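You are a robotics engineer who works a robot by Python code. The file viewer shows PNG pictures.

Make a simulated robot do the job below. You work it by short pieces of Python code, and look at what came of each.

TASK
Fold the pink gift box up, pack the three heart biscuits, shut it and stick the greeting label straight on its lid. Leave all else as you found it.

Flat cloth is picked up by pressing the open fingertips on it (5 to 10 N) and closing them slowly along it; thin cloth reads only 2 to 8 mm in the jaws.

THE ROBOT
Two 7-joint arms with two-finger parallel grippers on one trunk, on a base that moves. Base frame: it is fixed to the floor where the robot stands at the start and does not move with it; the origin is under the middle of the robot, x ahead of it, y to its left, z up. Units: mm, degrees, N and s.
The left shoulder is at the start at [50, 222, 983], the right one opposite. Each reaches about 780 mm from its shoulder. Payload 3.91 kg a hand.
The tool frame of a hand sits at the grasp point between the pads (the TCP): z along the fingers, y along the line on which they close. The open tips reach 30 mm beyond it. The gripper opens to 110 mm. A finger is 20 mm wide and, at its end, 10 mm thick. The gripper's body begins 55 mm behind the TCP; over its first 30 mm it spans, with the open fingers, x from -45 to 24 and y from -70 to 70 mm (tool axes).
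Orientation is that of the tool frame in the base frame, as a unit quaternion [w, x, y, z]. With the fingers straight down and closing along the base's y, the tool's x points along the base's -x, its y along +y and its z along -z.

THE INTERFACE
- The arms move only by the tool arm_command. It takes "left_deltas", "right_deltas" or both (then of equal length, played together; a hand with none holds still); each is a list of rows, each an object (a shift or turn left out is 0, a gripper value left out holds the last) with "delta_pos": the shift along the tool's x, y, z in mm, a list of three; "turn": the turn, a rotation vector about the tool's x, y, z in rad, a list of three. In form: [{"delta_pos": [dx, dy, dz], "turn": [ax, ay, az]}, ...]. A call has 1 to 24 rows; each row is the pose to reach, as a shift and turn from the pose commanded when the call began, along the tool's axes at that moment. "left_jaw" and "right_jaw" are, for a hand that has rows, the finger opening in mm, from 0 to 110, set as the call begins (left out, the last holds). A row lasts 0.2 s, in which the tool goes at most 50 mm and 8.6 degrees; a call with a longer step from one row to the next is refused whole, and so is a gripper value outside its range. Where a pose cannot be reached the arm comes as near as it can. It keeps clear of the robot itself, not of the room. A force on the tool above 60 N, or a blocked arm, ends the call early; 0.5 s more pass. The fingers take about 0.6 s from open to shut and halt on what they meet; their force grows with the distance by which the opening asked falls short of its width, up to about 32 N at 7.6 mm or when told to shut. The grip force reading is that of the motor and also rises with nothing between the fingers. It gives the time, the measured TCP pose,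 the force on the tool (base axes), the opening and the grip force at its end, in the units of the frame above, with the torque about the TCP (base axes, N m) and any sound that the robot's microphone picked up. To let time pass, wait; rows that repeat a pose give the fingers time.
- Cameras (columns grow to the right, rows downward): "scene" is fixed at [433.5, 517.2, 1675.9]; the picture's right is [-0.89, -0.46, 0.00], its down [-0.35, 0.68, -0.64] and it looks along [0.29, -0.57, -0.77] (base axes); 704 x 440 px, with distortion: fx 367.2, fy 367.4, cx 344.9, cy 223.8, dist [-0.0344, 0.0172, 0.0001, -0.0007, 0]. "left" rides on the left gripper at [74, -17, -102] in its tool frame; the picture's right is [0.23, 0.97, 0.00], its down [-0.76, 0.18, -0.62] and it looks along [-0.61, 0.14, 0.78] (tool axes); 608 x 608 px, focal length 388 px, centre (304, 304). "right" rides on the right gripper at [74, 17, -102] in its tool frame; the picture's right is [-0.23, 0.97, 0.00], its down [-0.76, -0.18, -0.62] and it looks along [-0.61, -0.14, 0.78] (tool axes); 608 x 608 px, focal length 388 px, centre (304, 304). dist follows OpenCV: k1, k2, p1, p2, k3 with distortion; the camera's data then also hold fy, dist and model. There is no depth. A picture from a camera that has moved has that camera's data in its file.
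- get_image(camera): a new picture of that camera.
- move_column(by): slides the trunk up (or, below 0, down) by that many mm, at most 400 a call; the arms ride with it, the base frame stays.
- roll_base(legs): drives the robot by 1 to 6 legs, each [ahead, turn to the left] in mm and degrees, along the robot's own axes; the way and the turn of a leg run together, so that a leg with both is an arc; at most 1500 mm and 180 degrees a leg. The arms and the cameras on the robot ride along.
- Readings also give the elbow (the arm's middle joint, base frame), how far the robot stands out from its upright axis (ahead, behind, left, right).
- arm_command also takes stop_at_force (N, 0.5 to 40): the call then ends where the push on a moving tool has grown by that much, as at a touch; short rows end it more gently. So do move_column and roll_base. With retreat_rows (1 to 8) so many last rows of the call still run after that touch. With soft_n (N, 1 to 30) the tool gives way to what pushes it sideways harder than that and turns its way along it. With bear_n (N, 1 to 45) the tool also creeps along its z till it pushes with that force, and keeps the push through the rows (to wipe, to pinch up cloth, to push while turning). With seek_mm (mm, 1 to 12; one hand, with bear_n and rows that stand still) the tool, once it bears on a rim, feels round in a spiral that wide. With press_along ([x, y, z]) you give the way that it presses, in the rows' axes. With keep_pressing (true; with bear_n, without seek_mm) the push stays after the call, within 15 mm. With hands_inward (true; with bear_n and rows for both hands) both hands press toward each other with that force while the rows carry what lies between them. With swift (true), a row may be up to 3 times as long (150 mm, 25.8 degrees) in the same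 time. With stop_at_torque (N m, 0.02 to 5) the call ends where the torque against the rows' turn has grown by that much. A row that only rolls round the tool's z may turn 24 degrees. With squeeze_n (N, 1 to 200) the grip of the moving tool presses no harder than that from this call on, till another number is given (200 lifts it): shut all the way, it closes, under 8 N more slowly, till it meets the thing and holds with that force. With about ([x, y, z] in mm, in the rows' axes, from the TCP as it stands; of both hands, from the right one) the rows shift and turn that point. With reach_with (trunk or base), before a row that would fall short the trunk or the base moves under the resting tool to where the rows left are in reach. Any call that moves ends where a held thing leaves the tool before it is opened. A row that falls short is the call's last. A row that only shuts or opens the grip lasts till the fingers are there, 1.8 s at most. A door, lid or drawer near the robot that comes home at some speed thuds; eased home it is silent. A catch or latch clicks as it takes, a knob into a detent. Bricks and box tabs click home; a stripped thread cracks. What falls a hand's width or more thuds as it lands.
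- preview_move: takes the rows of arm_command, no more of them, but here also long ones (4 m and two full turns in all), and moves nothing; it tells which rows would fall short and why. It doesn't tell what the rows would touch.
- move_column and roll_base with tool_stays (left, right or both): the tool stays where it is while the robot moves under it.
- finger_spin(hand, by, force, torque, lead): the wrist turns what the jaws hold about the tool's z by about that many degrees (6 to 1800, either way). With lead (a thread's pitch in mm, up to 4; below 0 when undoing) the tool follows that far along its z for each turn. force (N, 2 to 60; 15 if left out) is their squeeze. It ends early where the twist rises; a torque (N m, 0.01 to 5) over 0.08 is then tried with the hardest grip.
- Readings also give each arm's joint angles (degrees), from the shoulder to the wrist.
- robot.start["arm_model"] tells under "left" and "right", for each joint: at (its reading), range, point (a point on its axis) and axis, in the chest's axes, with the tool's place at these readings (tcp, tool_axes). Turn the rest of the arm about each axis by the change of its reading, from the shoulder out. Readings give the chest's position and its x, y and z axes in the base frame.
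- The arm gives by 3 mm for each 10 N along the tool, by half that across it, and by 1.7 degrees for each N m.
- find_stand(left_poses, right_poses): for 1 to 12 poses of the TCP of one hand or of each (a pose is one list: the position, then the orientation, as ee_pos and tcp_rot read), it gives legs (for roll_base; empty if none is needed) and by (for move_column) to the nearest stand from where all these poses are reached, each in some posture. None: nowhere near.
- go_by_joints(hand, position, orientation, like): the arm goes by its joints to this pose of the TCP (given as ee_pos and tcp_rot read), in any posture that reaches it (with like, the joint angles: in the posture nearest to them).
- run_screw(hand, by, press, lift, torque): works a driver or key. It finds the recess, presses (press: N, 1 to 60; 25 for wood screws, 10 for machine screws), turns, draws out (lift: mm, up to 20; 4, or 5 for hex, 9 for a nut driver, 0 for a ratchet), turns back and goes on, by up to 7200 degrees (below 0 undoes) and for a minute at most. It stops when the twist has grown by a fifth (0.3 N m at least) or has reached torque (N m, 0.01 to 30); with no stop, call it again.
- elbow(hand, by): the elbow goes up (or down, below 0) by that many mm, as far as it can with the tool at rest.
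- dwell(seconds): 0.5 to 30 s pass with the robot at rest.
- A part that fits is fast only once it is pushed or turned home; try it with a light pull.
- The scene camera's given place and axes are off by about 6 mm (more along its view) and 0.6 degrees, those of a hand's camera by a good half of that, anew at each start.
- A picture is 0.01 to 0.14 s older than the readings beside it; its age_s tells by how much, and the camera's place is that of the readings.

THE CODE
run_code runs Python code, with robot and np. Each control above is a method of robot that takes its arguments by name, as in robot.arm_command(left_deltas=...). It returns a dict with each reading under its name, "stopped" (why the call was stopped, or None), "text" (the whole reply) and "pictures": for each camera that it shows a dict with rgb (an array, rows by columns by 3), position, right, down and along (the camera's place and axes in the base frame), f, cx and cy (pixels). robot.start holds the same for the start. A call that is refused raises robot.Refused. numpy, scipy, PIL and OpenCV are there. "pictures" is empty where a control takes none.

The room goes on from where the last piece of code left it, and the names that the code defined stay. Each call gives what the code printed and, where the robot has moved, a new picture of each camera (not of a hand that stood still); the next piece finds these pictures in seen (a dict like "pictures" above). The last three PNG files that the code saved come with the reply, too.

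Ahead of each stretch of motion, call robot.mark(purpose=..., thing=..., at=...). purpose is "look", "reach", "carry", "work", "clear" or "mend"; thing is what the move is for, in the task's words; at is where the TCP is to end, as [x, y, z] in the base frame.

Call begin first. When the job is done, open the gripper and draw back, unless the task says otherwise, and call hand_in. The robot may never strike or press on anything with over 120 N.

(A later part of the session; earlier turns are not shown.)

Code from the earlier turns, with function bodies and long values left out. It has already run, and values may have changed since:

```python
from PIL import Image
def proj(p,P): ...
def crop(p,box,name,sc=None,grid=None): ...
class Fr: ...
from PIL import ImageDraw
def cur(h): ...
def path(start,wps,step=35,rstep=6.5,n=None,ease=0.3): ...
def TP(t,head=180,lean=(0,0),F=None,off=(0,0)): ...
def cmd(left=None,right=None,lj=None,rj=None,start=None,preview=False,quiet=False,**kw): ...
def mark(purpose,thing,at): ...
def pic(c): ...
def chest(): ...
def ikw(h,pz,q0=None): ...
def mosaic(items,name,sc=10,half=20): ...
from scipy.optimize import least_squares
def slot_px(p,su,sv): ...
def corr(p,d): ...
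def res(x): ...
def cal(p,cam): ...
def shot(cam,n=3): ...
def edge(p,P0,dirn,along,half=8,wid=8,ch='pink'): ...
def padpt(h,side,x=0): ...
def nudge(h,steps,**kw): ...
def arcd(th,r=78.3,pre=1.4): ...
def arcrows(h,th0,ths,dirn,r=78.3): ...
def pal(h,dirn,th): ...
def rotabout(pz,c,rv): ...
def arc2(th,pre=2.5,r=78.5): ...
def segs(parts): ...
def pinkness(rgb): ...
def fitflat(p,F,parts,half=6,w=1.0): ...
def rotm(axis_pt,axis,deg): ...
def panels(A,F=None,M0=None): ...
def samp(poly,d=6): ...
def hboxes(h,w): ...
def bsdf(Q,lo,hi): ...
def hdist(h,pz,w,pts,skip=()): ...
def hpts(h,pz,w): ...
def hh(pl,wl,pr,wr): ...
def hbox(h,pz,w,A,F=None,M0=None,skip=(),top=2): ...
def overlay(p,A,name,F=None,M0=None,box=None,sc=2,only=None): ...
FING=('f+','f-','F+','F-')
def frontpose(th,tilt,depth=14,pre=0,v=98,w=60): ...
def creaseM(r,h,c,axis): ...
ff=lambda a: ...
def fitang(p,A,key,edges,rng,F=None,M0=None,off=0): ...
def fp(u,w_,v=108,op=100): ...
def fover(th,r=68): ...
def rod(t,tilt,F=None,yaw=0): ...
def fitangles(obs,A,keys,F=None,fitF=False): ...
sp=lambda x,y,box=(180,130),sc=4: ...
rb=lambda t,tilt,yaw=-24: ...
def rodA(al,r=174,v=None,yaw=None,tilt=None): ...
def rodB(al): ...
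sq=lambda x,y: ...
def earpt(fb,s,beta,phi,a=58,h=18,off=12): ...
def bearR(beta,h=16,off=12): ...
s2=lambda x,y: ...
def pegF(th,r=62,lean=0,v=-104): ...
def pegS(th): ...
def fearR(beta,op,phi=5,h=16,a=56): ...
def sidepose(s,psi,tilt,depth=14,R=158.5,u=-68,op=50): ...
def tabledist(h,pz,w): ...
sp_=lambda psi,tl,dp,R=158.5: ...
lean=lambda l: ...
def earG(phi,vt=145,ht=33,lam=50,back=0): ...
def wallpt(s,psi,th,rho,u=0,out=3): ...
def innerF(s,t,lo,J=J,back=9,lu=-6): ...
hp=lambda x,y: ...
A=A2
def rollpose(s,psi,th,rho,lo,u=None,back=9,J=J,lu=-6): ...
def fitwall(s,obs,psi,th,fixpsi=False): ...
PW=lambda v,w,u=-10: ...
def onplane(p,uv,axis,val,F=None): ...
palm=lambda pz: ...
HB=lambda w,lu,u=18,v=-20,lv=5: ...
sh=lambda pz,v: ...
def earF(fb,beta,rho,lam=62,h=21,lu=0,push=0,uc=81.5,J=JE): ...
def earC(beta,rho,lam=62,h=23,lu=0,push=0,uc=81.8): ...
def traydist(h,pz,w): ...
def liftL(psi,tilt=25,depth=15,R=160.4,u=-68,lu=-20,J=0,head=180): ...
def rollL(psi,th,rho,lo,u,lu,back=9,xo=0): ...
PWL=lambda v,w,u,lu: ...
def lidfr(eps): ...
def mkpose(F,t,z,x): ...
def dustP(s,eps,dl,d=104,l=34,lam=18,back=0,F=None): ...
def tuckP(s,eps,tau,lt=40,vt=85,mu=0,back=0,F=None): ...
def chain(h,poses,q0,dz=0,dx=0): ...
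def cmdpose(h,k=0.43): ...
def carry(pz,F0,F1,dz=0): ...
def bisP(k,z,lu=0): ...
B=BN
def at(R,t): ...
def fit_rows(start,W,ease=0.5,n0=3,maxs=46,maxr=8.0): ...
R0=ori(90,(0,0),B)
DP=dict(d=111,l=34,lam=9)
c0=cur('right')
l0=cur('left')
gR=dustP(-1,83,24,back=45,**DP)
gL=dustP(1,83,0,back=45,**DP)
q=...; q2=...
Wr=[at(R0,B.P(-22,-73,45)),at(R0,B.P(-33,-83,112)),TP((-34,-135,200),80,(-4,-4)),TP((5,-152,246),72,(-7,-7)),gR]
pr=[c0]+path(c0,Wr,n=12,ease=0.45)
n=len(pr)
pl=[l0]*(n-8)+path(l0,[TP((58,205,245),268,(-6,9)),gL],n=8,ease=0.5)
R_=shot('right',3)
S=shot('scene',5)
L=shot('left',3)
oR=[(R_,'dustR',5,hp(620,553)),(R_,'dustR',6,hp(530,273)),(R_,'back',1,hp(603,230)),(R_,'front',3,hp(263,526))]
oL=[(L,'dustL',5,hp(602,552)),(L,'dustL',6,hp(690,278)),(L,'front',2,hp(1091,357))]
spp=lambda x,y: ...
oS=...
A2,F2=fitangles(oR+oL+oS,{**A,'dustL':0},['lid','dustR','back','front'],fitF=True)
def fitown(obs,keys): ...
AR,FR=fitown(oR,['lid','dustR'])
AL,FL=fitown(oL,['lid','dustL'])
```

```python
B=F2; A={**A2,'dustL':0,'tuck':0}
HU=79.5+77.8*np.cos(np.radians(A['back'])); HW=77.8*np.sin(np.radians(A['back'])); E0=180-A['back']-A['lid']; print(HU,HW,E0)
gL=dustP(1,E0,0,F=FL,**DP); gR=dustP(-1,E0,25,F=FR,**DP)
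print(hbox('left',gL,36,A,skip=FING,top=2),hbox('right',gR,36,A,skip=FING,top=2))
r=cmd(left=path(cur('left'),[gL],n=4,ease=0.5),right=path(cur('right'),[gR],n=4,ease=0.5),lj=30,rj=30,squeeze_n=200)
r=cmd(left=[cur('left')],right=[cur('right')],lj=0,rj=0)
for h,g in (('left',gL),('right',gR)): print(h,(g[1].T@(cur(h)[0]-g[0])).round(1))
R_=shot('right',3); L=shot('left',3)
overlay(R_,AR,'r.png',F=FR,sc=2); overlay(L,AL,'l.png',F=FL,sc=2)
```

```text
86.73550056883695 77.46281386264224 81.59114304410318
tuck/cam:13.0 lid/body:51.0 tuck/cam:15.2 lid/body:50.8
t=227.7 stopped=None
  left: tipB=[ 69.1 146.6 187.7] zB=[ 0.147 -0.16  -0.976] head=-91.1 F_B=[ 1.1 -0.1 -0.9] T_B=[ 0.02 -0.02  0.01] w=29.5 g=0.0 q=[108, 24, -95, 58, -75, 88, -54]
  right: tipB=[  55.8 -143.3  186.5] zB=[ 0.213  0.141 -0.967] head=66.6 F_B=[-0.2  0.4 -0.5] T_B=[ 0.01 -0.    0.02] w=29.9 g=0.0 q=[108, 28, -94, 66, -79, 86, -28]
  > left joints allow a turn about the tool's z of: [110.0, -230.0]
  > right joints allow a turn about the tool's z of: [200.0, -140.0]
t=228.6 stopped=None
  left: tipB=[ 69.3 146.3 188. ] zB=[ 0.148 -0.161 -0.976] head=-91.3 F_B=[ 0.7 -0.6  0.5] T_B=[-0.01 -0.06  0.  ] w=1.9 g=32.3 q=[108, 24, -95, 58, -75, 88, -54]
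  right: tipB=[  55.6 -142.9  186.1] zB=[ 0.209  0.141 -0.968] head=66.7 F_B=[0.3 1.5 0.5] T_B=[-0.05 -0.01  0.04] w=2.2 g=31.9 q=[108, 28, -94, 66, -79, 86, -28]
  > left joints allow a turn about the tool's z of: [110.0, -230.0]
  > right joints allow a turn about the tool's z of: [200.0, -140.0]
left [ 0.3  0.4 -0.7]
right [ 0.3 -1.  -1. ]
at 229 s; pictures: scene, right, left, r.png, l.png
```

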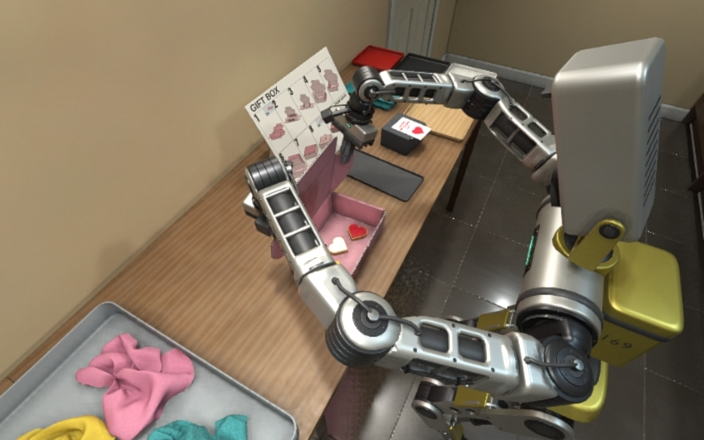

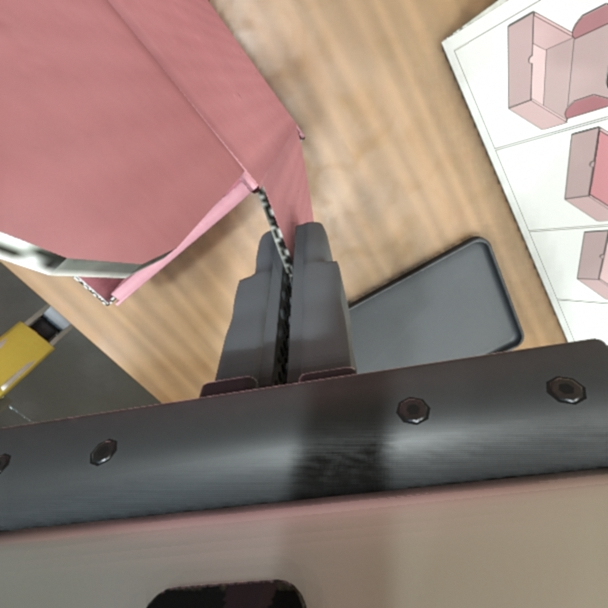

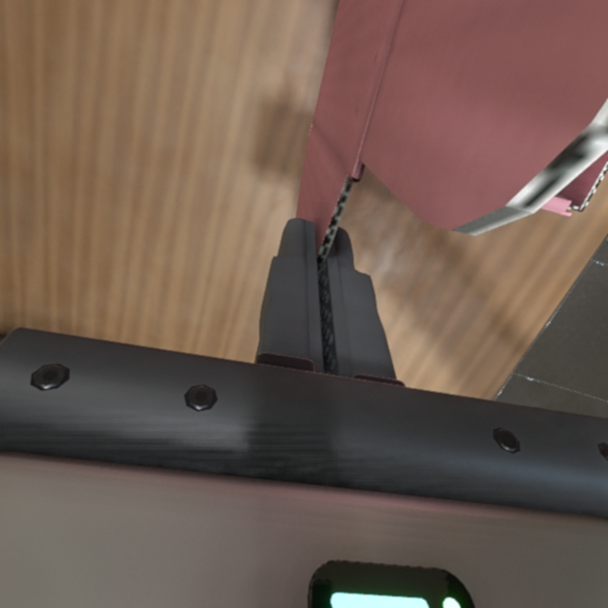

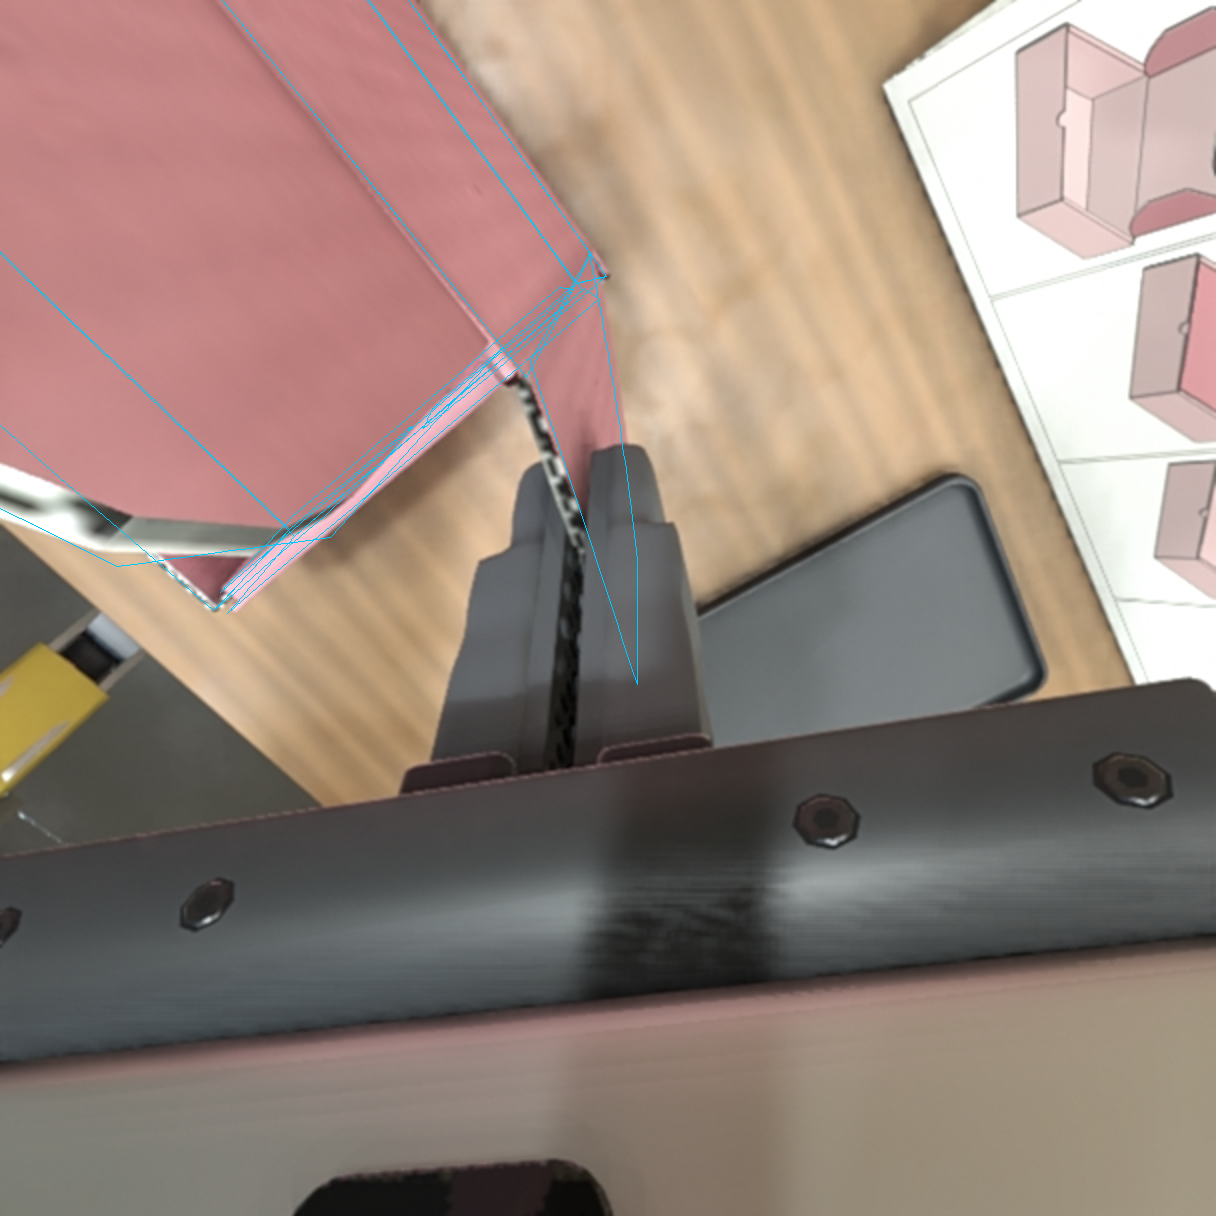

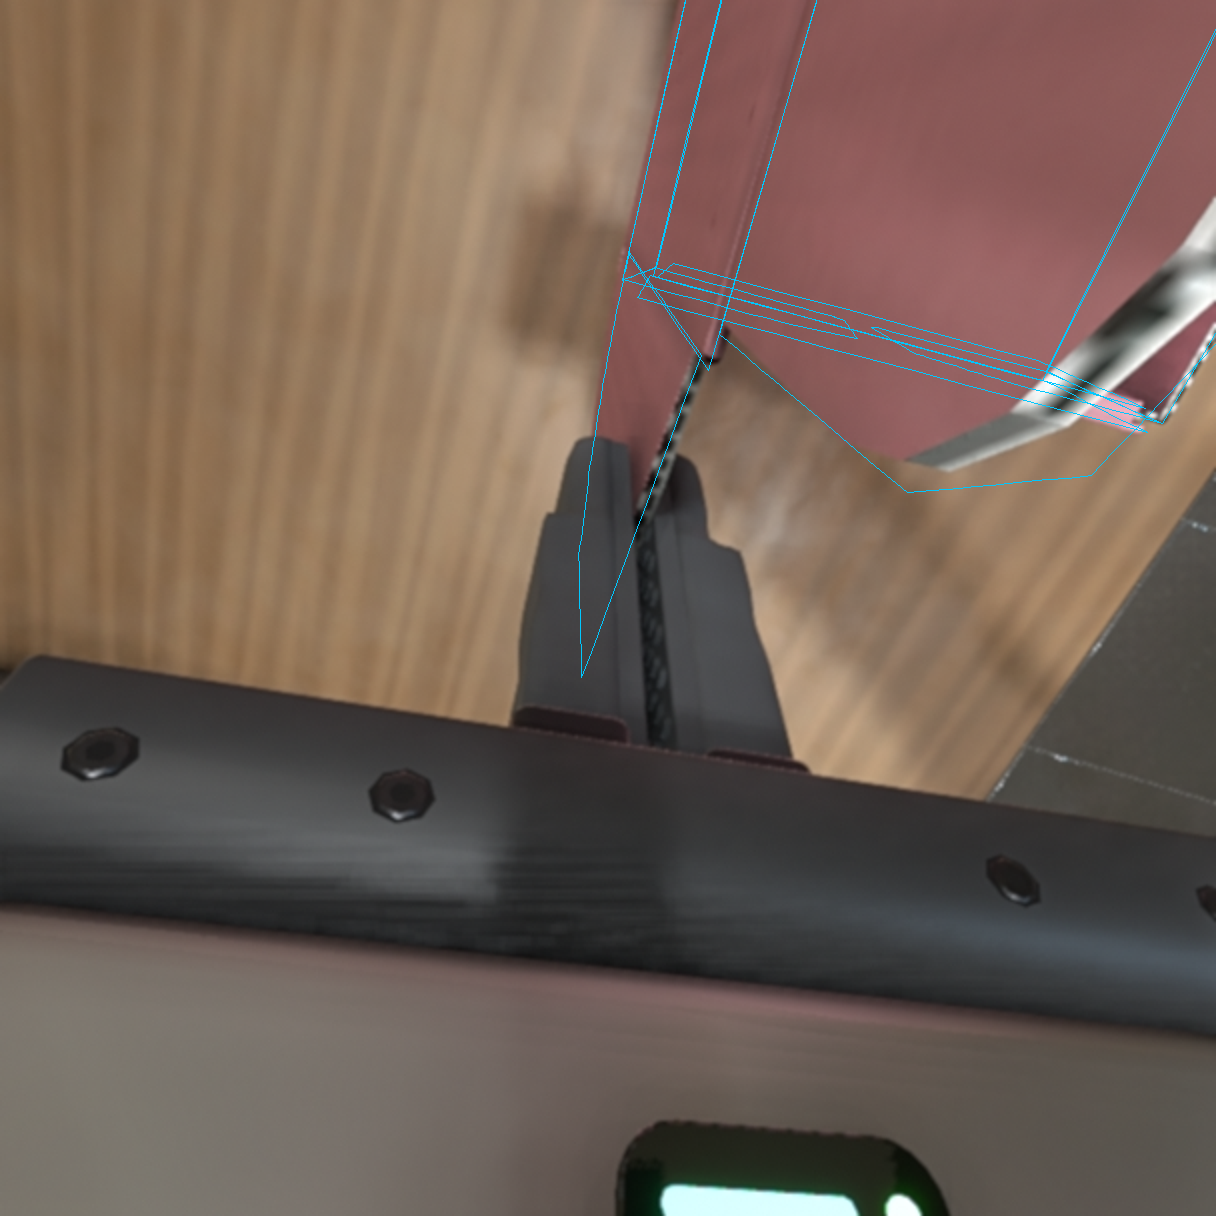

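```python
fr=[.035,.10,.18,.265,.35,.435,.52,.605,.69,.775,.855,.925,.975,1,1,1,1,1,1,1,1,1]
es=[E0]*10+[81.2,80.2,78,74.5,70,64.5,58.5,52.5,46.5,41.5,37.5,35.5]
pl=[dustP(1,e,93*f,F=FL,**DP) for e,f in zip(es,fr)]; pr=[dustP(-1,e,25+68*f,F=FR,**DP) for e,f in zip(es,fr)]
q=None;q2=None
for e,f,a,b in zip(es,fr,pl,pr):
    q,e1,_=ikw('left',a,q); q2,e2,_=ikw('right',b,q2); A5={**A,'lid':180-A['back']-e,'dustL':93*f,'dustR':25+68*f}
    print(e,round(93*f),hbox('left',a,3,A5,skip=FING,top=1),hbox('right',b,3,A5,skip=FING,top=1),hh(a,3,b,3)[0],q.round(),round(e1,1),q2.round(),round(e2,1))
cmd(left=pl,right=pr,start={'left':gL,'right':gR},preview=True);
```

```text
81.59114304410318 3 tuck/cam:13.0 tuck/cam:15.5 137.8 [109.  25. -98.  60. -73.  86. -50.] 0.0 [109.  28. -97.  68. -77.  84. -25.] 0.0
81.59114304410318 9 tuck/cam:13.0 tuck/cam:15.9 140.1 [110.  26. -98.  63. -73.  85. -43.] 0.0 [109.  28. -97.  69. -77.  83. -19.] 0.0
81.59114304410318 17 tuck/cam:13.6 tuck/cam:16.2 143.2 [110.  27. -98.  67. -75.  84. -33.] 0.0 [110.  29. -97.  71. -78.  83. -12.] 0.0
81.59114304410318 25 tuck/cam:14.8 tuck/cam:16.4 147.8 [110.  28. -97.  70. -76.  84. -23.] 0.0 [110.  29. -97.  73. -79.  83.  -5.] 0.0
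81.59114304410318 33 tuck/cam:15.8 tuck/cam:16.6 153.6 [110.  29. -97.  73. -78.  83. -13.] 0.0 [110.  29. -97.  74. -80.  82.   2.] 0.0
81.59114304410318 40 tuck/cam:16.3 tuck/cam:16.8 154.8 [110.  29. -97.  75. -79.  83.  -3.] 0.0 [110.  29. -97.  76. -81.  82.   9.] 0.0
81.59114304410318 48 tuck/cam:16.6 tuck/cam:17.0 139.9 [111.  30. -97.  77. -81.  82.   7.] 0.0 [110.  29. -97.  77. -82.  82.  17.] 0.0
81.59114304410318 56 tuck/cam:16.9 tuck/cam:17.1 126.1 [111.  29. -98.  78. -82.  82.  16.] 0.0 [111.  28. -98.  77. -83.  82.  23.] 0.0
81.59114304410318 64 tuck/cam:17.1 tuck/cam:17.2 113.7 [111.  29. -98.  79. -83.  82.  26.] 0.0 [111.  28. -98.  78. -83.  82.  30.] 0.0
81.59114304410318 72 tuck/cam:17.2 tuck/cam:17.4 102.9 [112.  28. -98.  80. -83.  83.  35.] 0.0 [111.  27. -98.  78. -84.  83.  37.] 0.0
81.2 80 tuck/cam:17.4 tuck/cam:17.5 94.2 [112.  27. -99.  81. -84.  83.  44.] 0.0 [112.  27. -99.  79. -84.  83.  44.] 0.0
80.2 86 tuck/cam:17.6 tuck/cam:17.7 88.1 [112.  27. -99.  82. -86.  83.  53.] 0.0 [112.  27. -99.  81. -86.  82.  50.] 0.0
78 91 tuck/cam:17.8 tuck/cam:17.8 81.9 [112.  27. -99.  86. -88.  82.  60.] 0.0 [112.  28. -99.  84. -88.  82.  57.] 0.0
74.5 93 tuck/cam:17.9 tuck/cam:17.8 74.9 [112.  29. -99.  91. -93.  81.  67.] 0.0 [111.  30. -98.  90. -93.  80.  63.] 0.0
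70 93 tuck/cam:18.0 tuck/cam:17.8 74.9 [111.  31. -99.  98. -99.  80.  73.] 0.0 [110.  32. -98.  97. -99.  79.  68.] 0.0
64.5 93 tuck/cam:18.0 tuck/cam:17.8 74.9 [ 110.   33.  -99.  106. -107.   79.   79.] 0.0 [ 109.   35.  -98.  105. -107.   77.   75.] 0.0
58.5 93 tuck/cam:18.1 tuck/cam:17.7 74.9 [ 109.   35. -100.  113. -116.   78.   87.] 0.0 [ 108.   37.  -99.  113. -116.   76.   82.] 0.0
52.5 93 tuck/cam:18.1 tuck/cam:17.7 74.9 [ 108.   36. -103.  119. -125.   79.   94.] 0.0 [ 107.   39. -102.  119. -126.   76.   89.] 0.0
46.5 93 tuck/cam:18.2 tuck/cam:17.7 74.9 [ 108.   35. -108.  124. -135.   79.  102.] 0.0 [ 106.   39. -106.  124. -137.   77.   97.] 0.0
41.5 93 tuck/cam:18.2 tuck/cam:17.6 74.9 [ 109.   34. -114.  127. -144.   81.  110.] 0.0 [ 107.   38. -112.  127. -146.   77.  105.] 0.0
37.5 93 tuck/cam:18.3 tuck/cam:17.6 74.9 [ 110.   31. -120.  129. -150.   82.  117.] 0.0 [ 108.   36. -118.  129. -153.   78.  112.] 0.0
35.5 93 tuck/cam:18.3 tuck/cam:17.6 74.9 [ 111.   30. -123.  130. -153.   83.  121.] 0.0 [ 109.   35. -122.  130. -156.   79.  116.] 0.0
every row is in reach
at 229 s; pictures: scene
```

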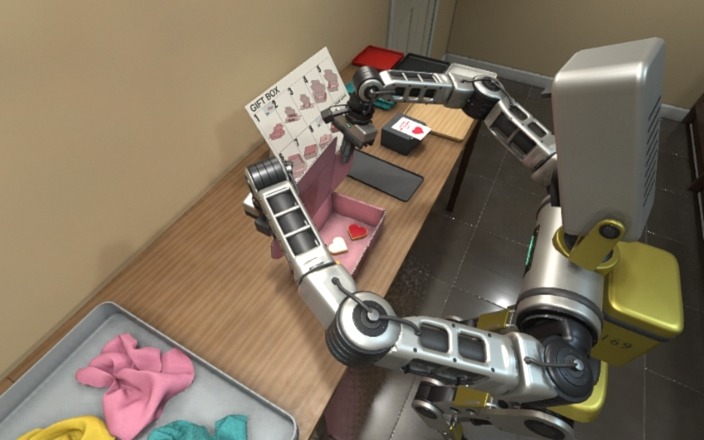

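```python
mark('work','dust flaps of the lid of the pink gift box: fold in',pr[13])
r=cmd(left=pl[:14],right=pr[:14],start={'left':gL,'right':gR})
for h,g in (('left',pl[13]),('right',pr[13])): print(h,(B.R.T@(cur(h)[0]-g[0])).round(1))
R_=shot('right',3); L=shot('left',3); S=shot('scene',3)
A.update(lid=180-A['back']-74.5,dustL=93,dustR=93)
overlay(R_,A,'r.png',F=FR,sc=2); overlay(L,A,'l.png',F=FL,sc=2); overlay(S,A,'s.png',box=(240,110,410,370),sc=4)
```

```text
t=231.9 stopped=None
  left: tipB=[ 24.6 109.7 176.6] zB=[ 0.422  0.004 -0.907] head=3.2 F_B=[-0.1 -0.5 -0.5] T_B=[ 0.1  -0.09 -0.12] w=1.9 g=32.6 q=[118, 28, -108, 91, -88, 75, 67]
  right: tipB=[  22.4 -111.6  176.9] zB=[ 0.422 -0.009 -0.907] head=-2.9 F_B=[0.5 1.8 1.6] T_B=[-0.06 -0.05  0.16] w=2.1 g=32.1 q=[113, 30, -101, 91, -92, 78, 63]
  > left joints allow a turn about the tool's z of: [230.0, -100.0]
  > right joints allow a turn about the tool's z of: [110.0, -230.0]
left [ 0.8 -1.   1.1]
right [-2.6 -0.7  1.4]
at 232 s; pictures: scene, right, left, r.png, l.png, s.png
```

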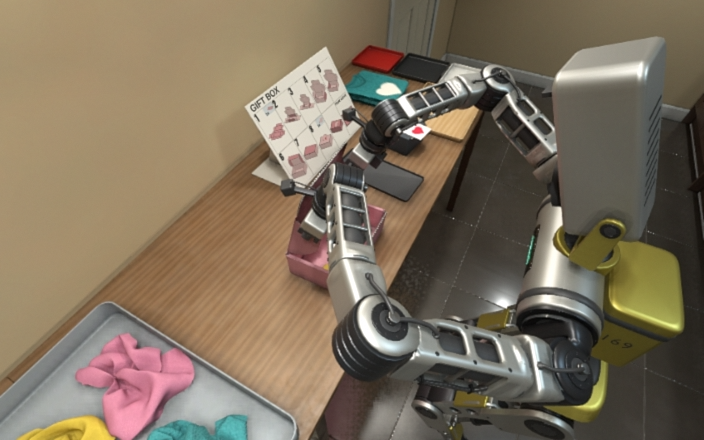

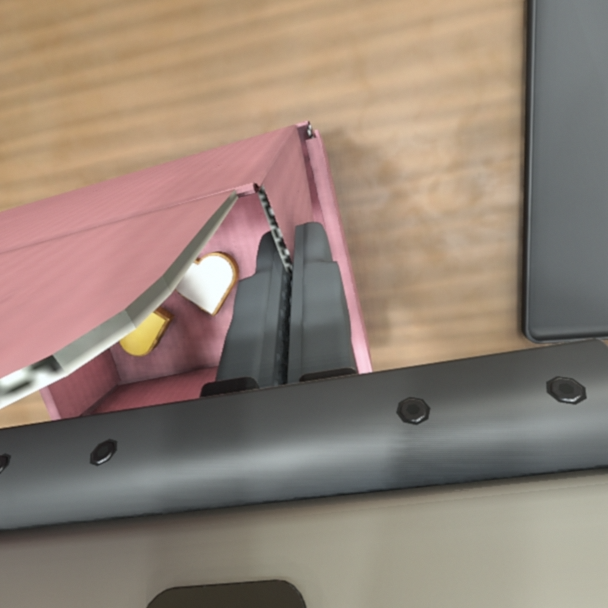

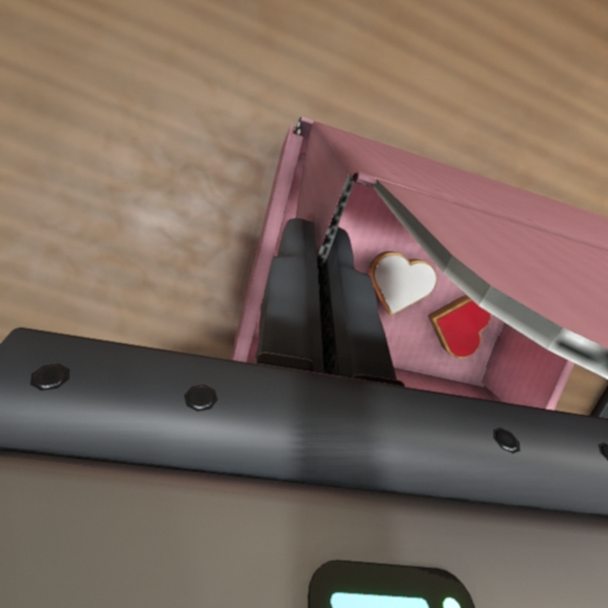

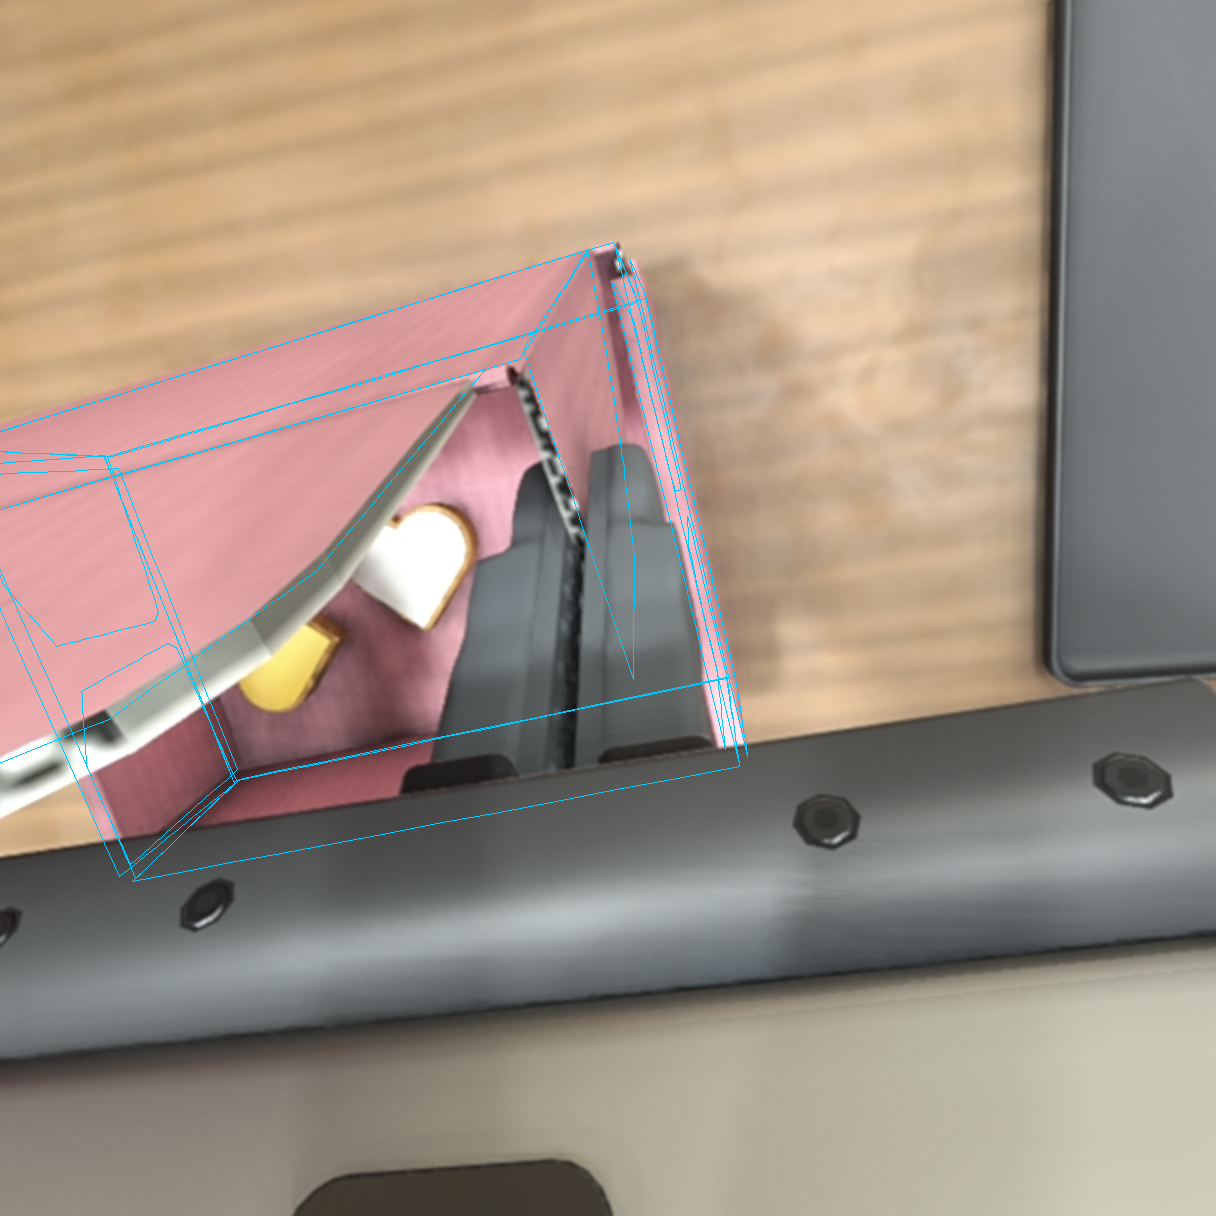

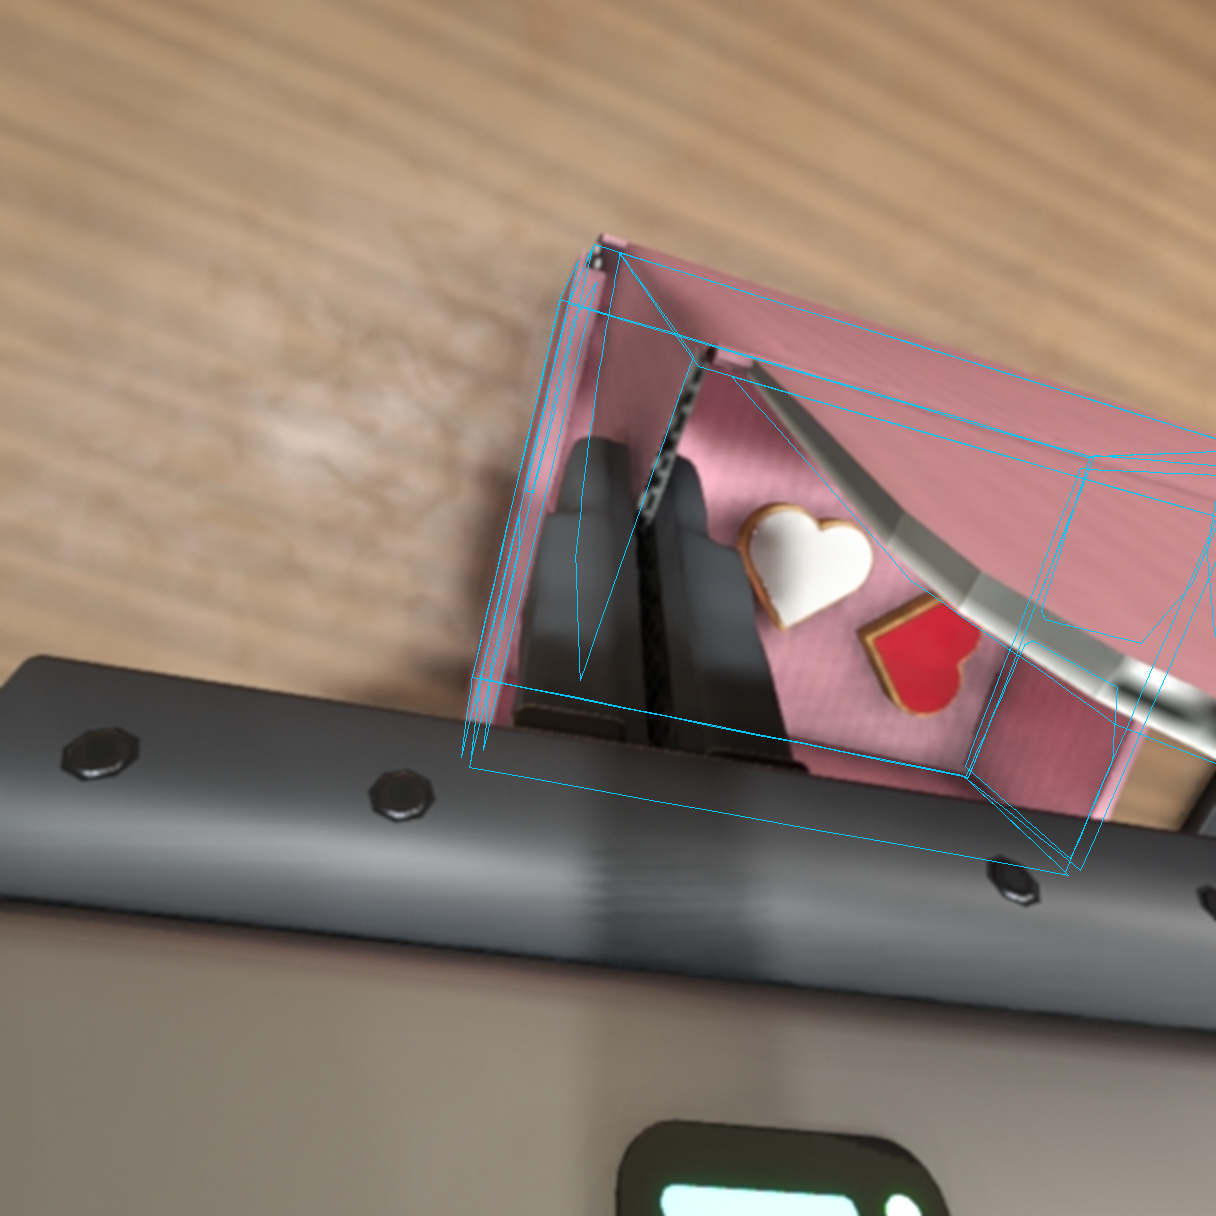

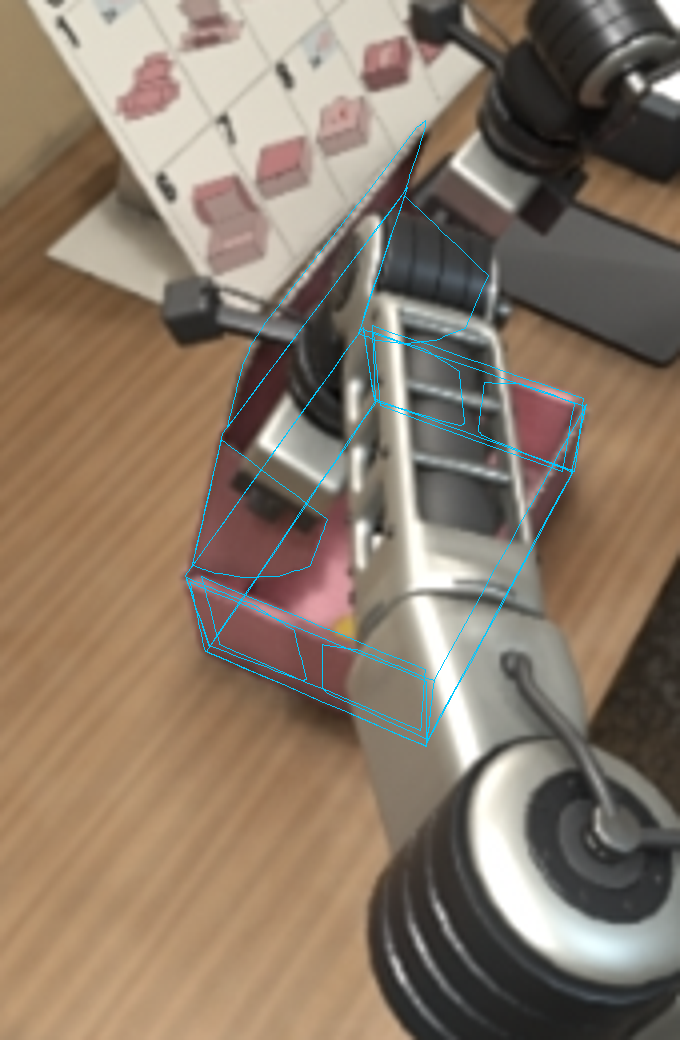

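```python
mark('work','lid of the pink gift box',pr[-1])
r=cmd(left=pl[14:],right=pr[14:],start={'left':pl[13],'right':pr[13]})
```

```text
t=234.0 stopped=None
  left: tipB=[-24.2 110.1 113.8] zB=[ 0.897  0.005 -0.443] head=7.4 F_B=[-0.4  1.5  0.7] T_B=[ 0.01 -0.13 -0.09] w=1.9 g=32.2 q=[112, 29, -124, 129, -153, 82, 122]
  right: tipB=[ -24.7 -110.   116.3] zB=[ 0.896 -0.013 -0.444] head=-6.7 F_B=[ 0.6 -1.3 -0.1] T_B=[-0.13  0.12 -0.05] w=2.1 g=31.9 q=[105, 37, -117, 130, -157, 81, 112]
  > left joints allow a turn about the tool's z of: [320.0, -70.0]
  > right joints allow a turn about the tool's z of: [80.0, -310.0]
at 234 s; pictures: scene, right, left
```

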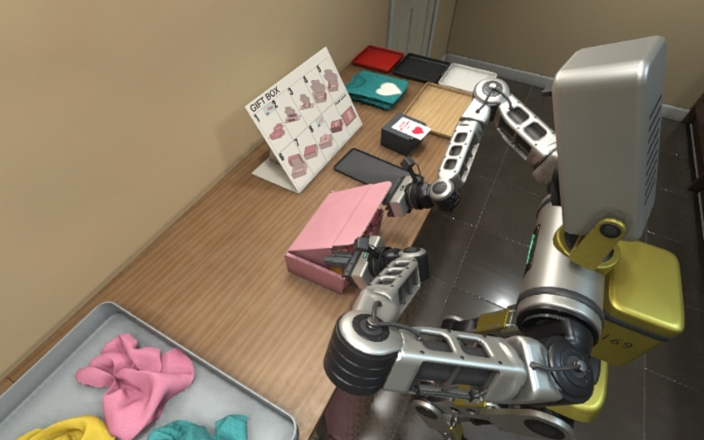

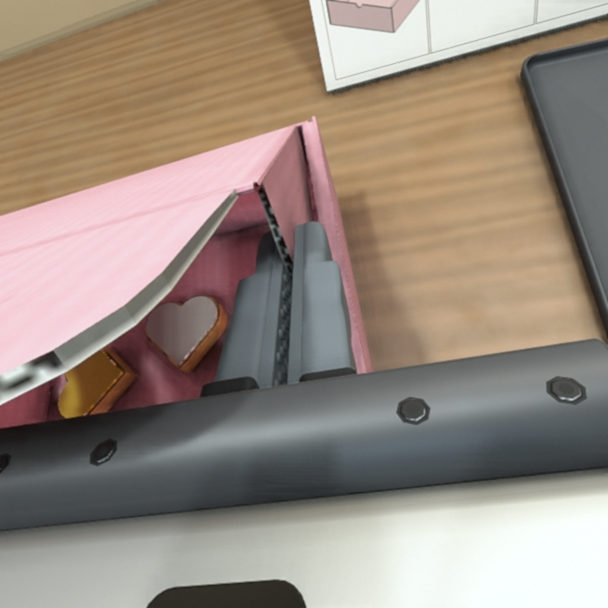

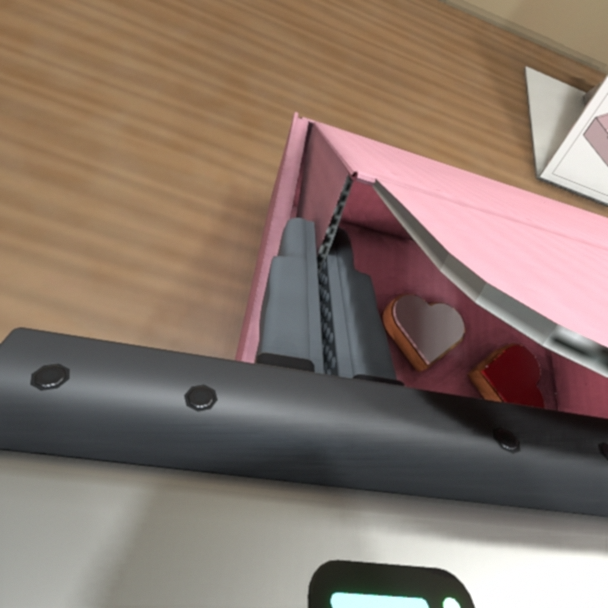

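```python
import inspect
A['lid']=180-A['back']-35.5
Lq=seen['left']; Rq=seen['right']; Sq=seen['scene']
overlay(Lq,A,'a.png',F=FL,box=(150,60,608,440),sc=2)
overlay(Rq,A,'b.png',F=FR,box=(0,60,450,440),sc=2)
Pn=panels(A,B)
for k in ['lid','tuck','dustL']: print(k,B.inv(Pn[k]).round(1).tolist())
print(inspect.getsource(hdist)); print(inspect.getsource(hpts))
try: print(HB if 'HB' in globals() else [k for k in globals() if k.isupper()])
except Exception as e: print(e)
print(FING)
```

```text
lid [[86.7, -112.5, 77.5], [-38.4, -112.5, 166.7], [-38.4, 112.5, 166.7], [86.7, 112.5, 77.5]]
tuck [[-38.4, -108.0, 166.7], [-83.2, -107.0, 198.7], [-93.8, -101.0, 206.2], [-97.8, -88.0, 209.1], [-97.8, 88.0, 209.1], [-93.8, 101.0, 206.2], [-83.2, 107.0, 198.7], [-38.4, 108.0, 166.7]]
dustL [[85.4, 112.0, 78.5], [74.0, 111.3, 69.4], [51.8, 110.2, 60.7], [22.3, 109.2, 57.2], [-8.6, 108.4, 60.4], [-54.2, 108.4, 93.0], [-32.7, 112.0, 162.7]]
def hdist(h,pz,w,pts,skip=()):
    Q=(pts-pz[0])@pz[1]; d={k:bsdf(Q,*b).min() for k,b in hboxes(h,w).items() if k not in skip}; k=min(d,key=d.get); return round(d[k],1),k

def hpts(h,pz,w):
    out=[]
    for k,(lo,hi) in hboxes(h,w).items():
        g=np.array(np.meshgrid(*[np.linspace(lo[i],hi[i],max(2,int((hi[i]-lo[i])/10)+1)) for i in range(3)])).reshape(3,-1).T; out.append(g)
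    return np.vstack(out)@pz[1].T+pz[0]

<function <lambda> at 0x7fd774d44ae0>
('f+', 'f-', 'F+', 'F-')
at 234 s; pictures: a.png, b.png
```

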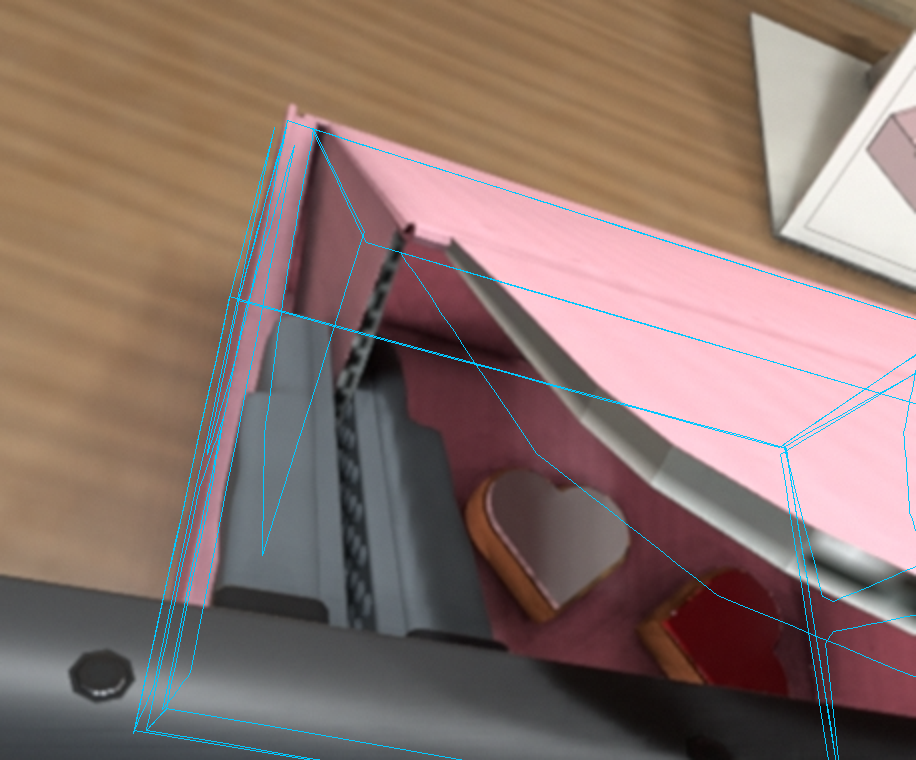

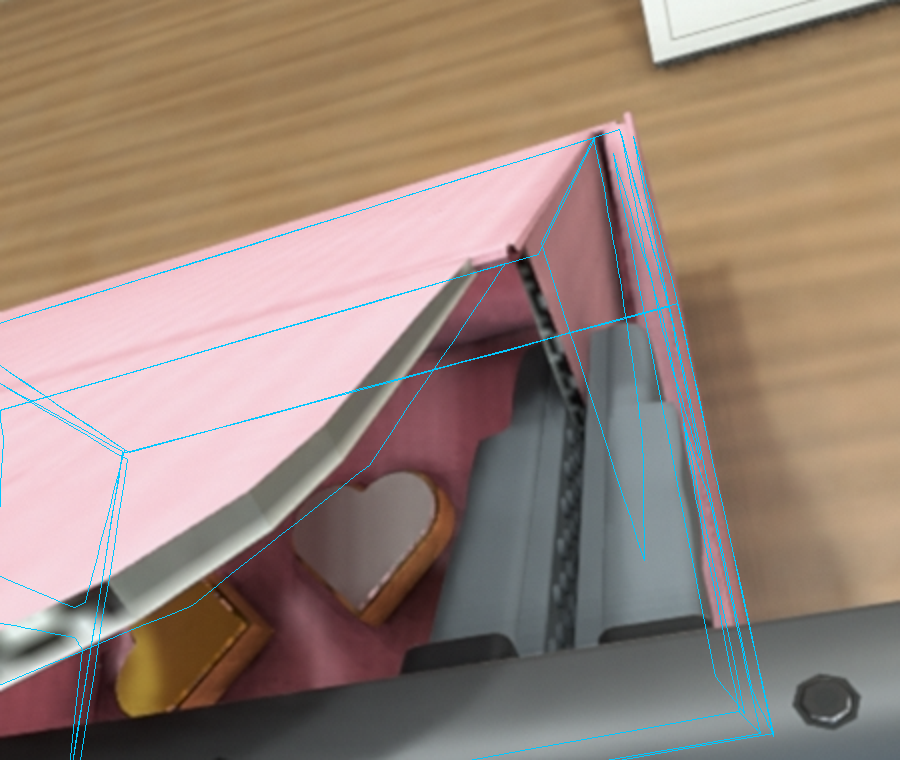

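```python
print(hboxes('left',2))
def drawhand(p,h,w,name,box,sc=3,extra=None):
    im=Image.fromarray(p['rgb']).crop(box); im=im.resize((im.size[0]*sc,im.size[1]*sc),Image.BICUBIC); d=ImageDraw.Draw(im)
    pz=cur(h)
    for k,(lo,hi) in hboxes(h,w).items():
        if k not in FING: continue
        for y in (lo[1],hi[1]):
            P=np.array([[hi[0],y,lo[2]],[hi[0],y,hi[2]],[lo[0],y,hi[2]]])@pz[1].T+pz[0]
            uv=(proj(p,P)-box[:2]+.5)*sc; d.line([tuple(x) for x in uv],fill=(255,255,0),width=1)
    if extra is not None:
        for P in extra:
            uv=(proj(p,P)-box[:2]+.5)*sc; d.line([tuple(x) for x in uv],fill=(0,255,255),width=1)
    im.save(name)
drawhand(Lq,'left',2,'a.png',(230,90,480,400))
drawhand(Rq,'right',2,'b.png',(150,90,400,400))
for nm,p,F in (('L',Lq,FL),('R',Rq,FR)): print(nm,F.inv(np.array(p['position'])).round(1),p.get('age_s'))
crop(Sq,(270,160,450,310),'c.png',5)
```

```text
{'f+': ((-10, 1.0, 0), (10, 11.0, 30)), 'f-': ((-10, -11.0, 0), (10, -1.0, 30)), 'F+': ((-10, 1.0, -55), (10, 17.0, 0)), 'F-': ((-10, -17.0, -55), (10, -1.0, 0)), 'body': ((-45, -70, -115), (24, 70, -55)), 'blk': ((-66, -25, -140), (-30, 25, -85)), 'wrist': ((-43, -43, -230), (43, 43, -115)), 'cam': ((56, -36, -128), (100, 2, -88)), 'brk': ((30, -31, -150), (75, -7, -115))}
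L [-108.9  129.2  238.3] 0.126
R [-109.3 -130.4  239.7] 0.125
at 234 s; pictures: a.png, b.png, c.png
```

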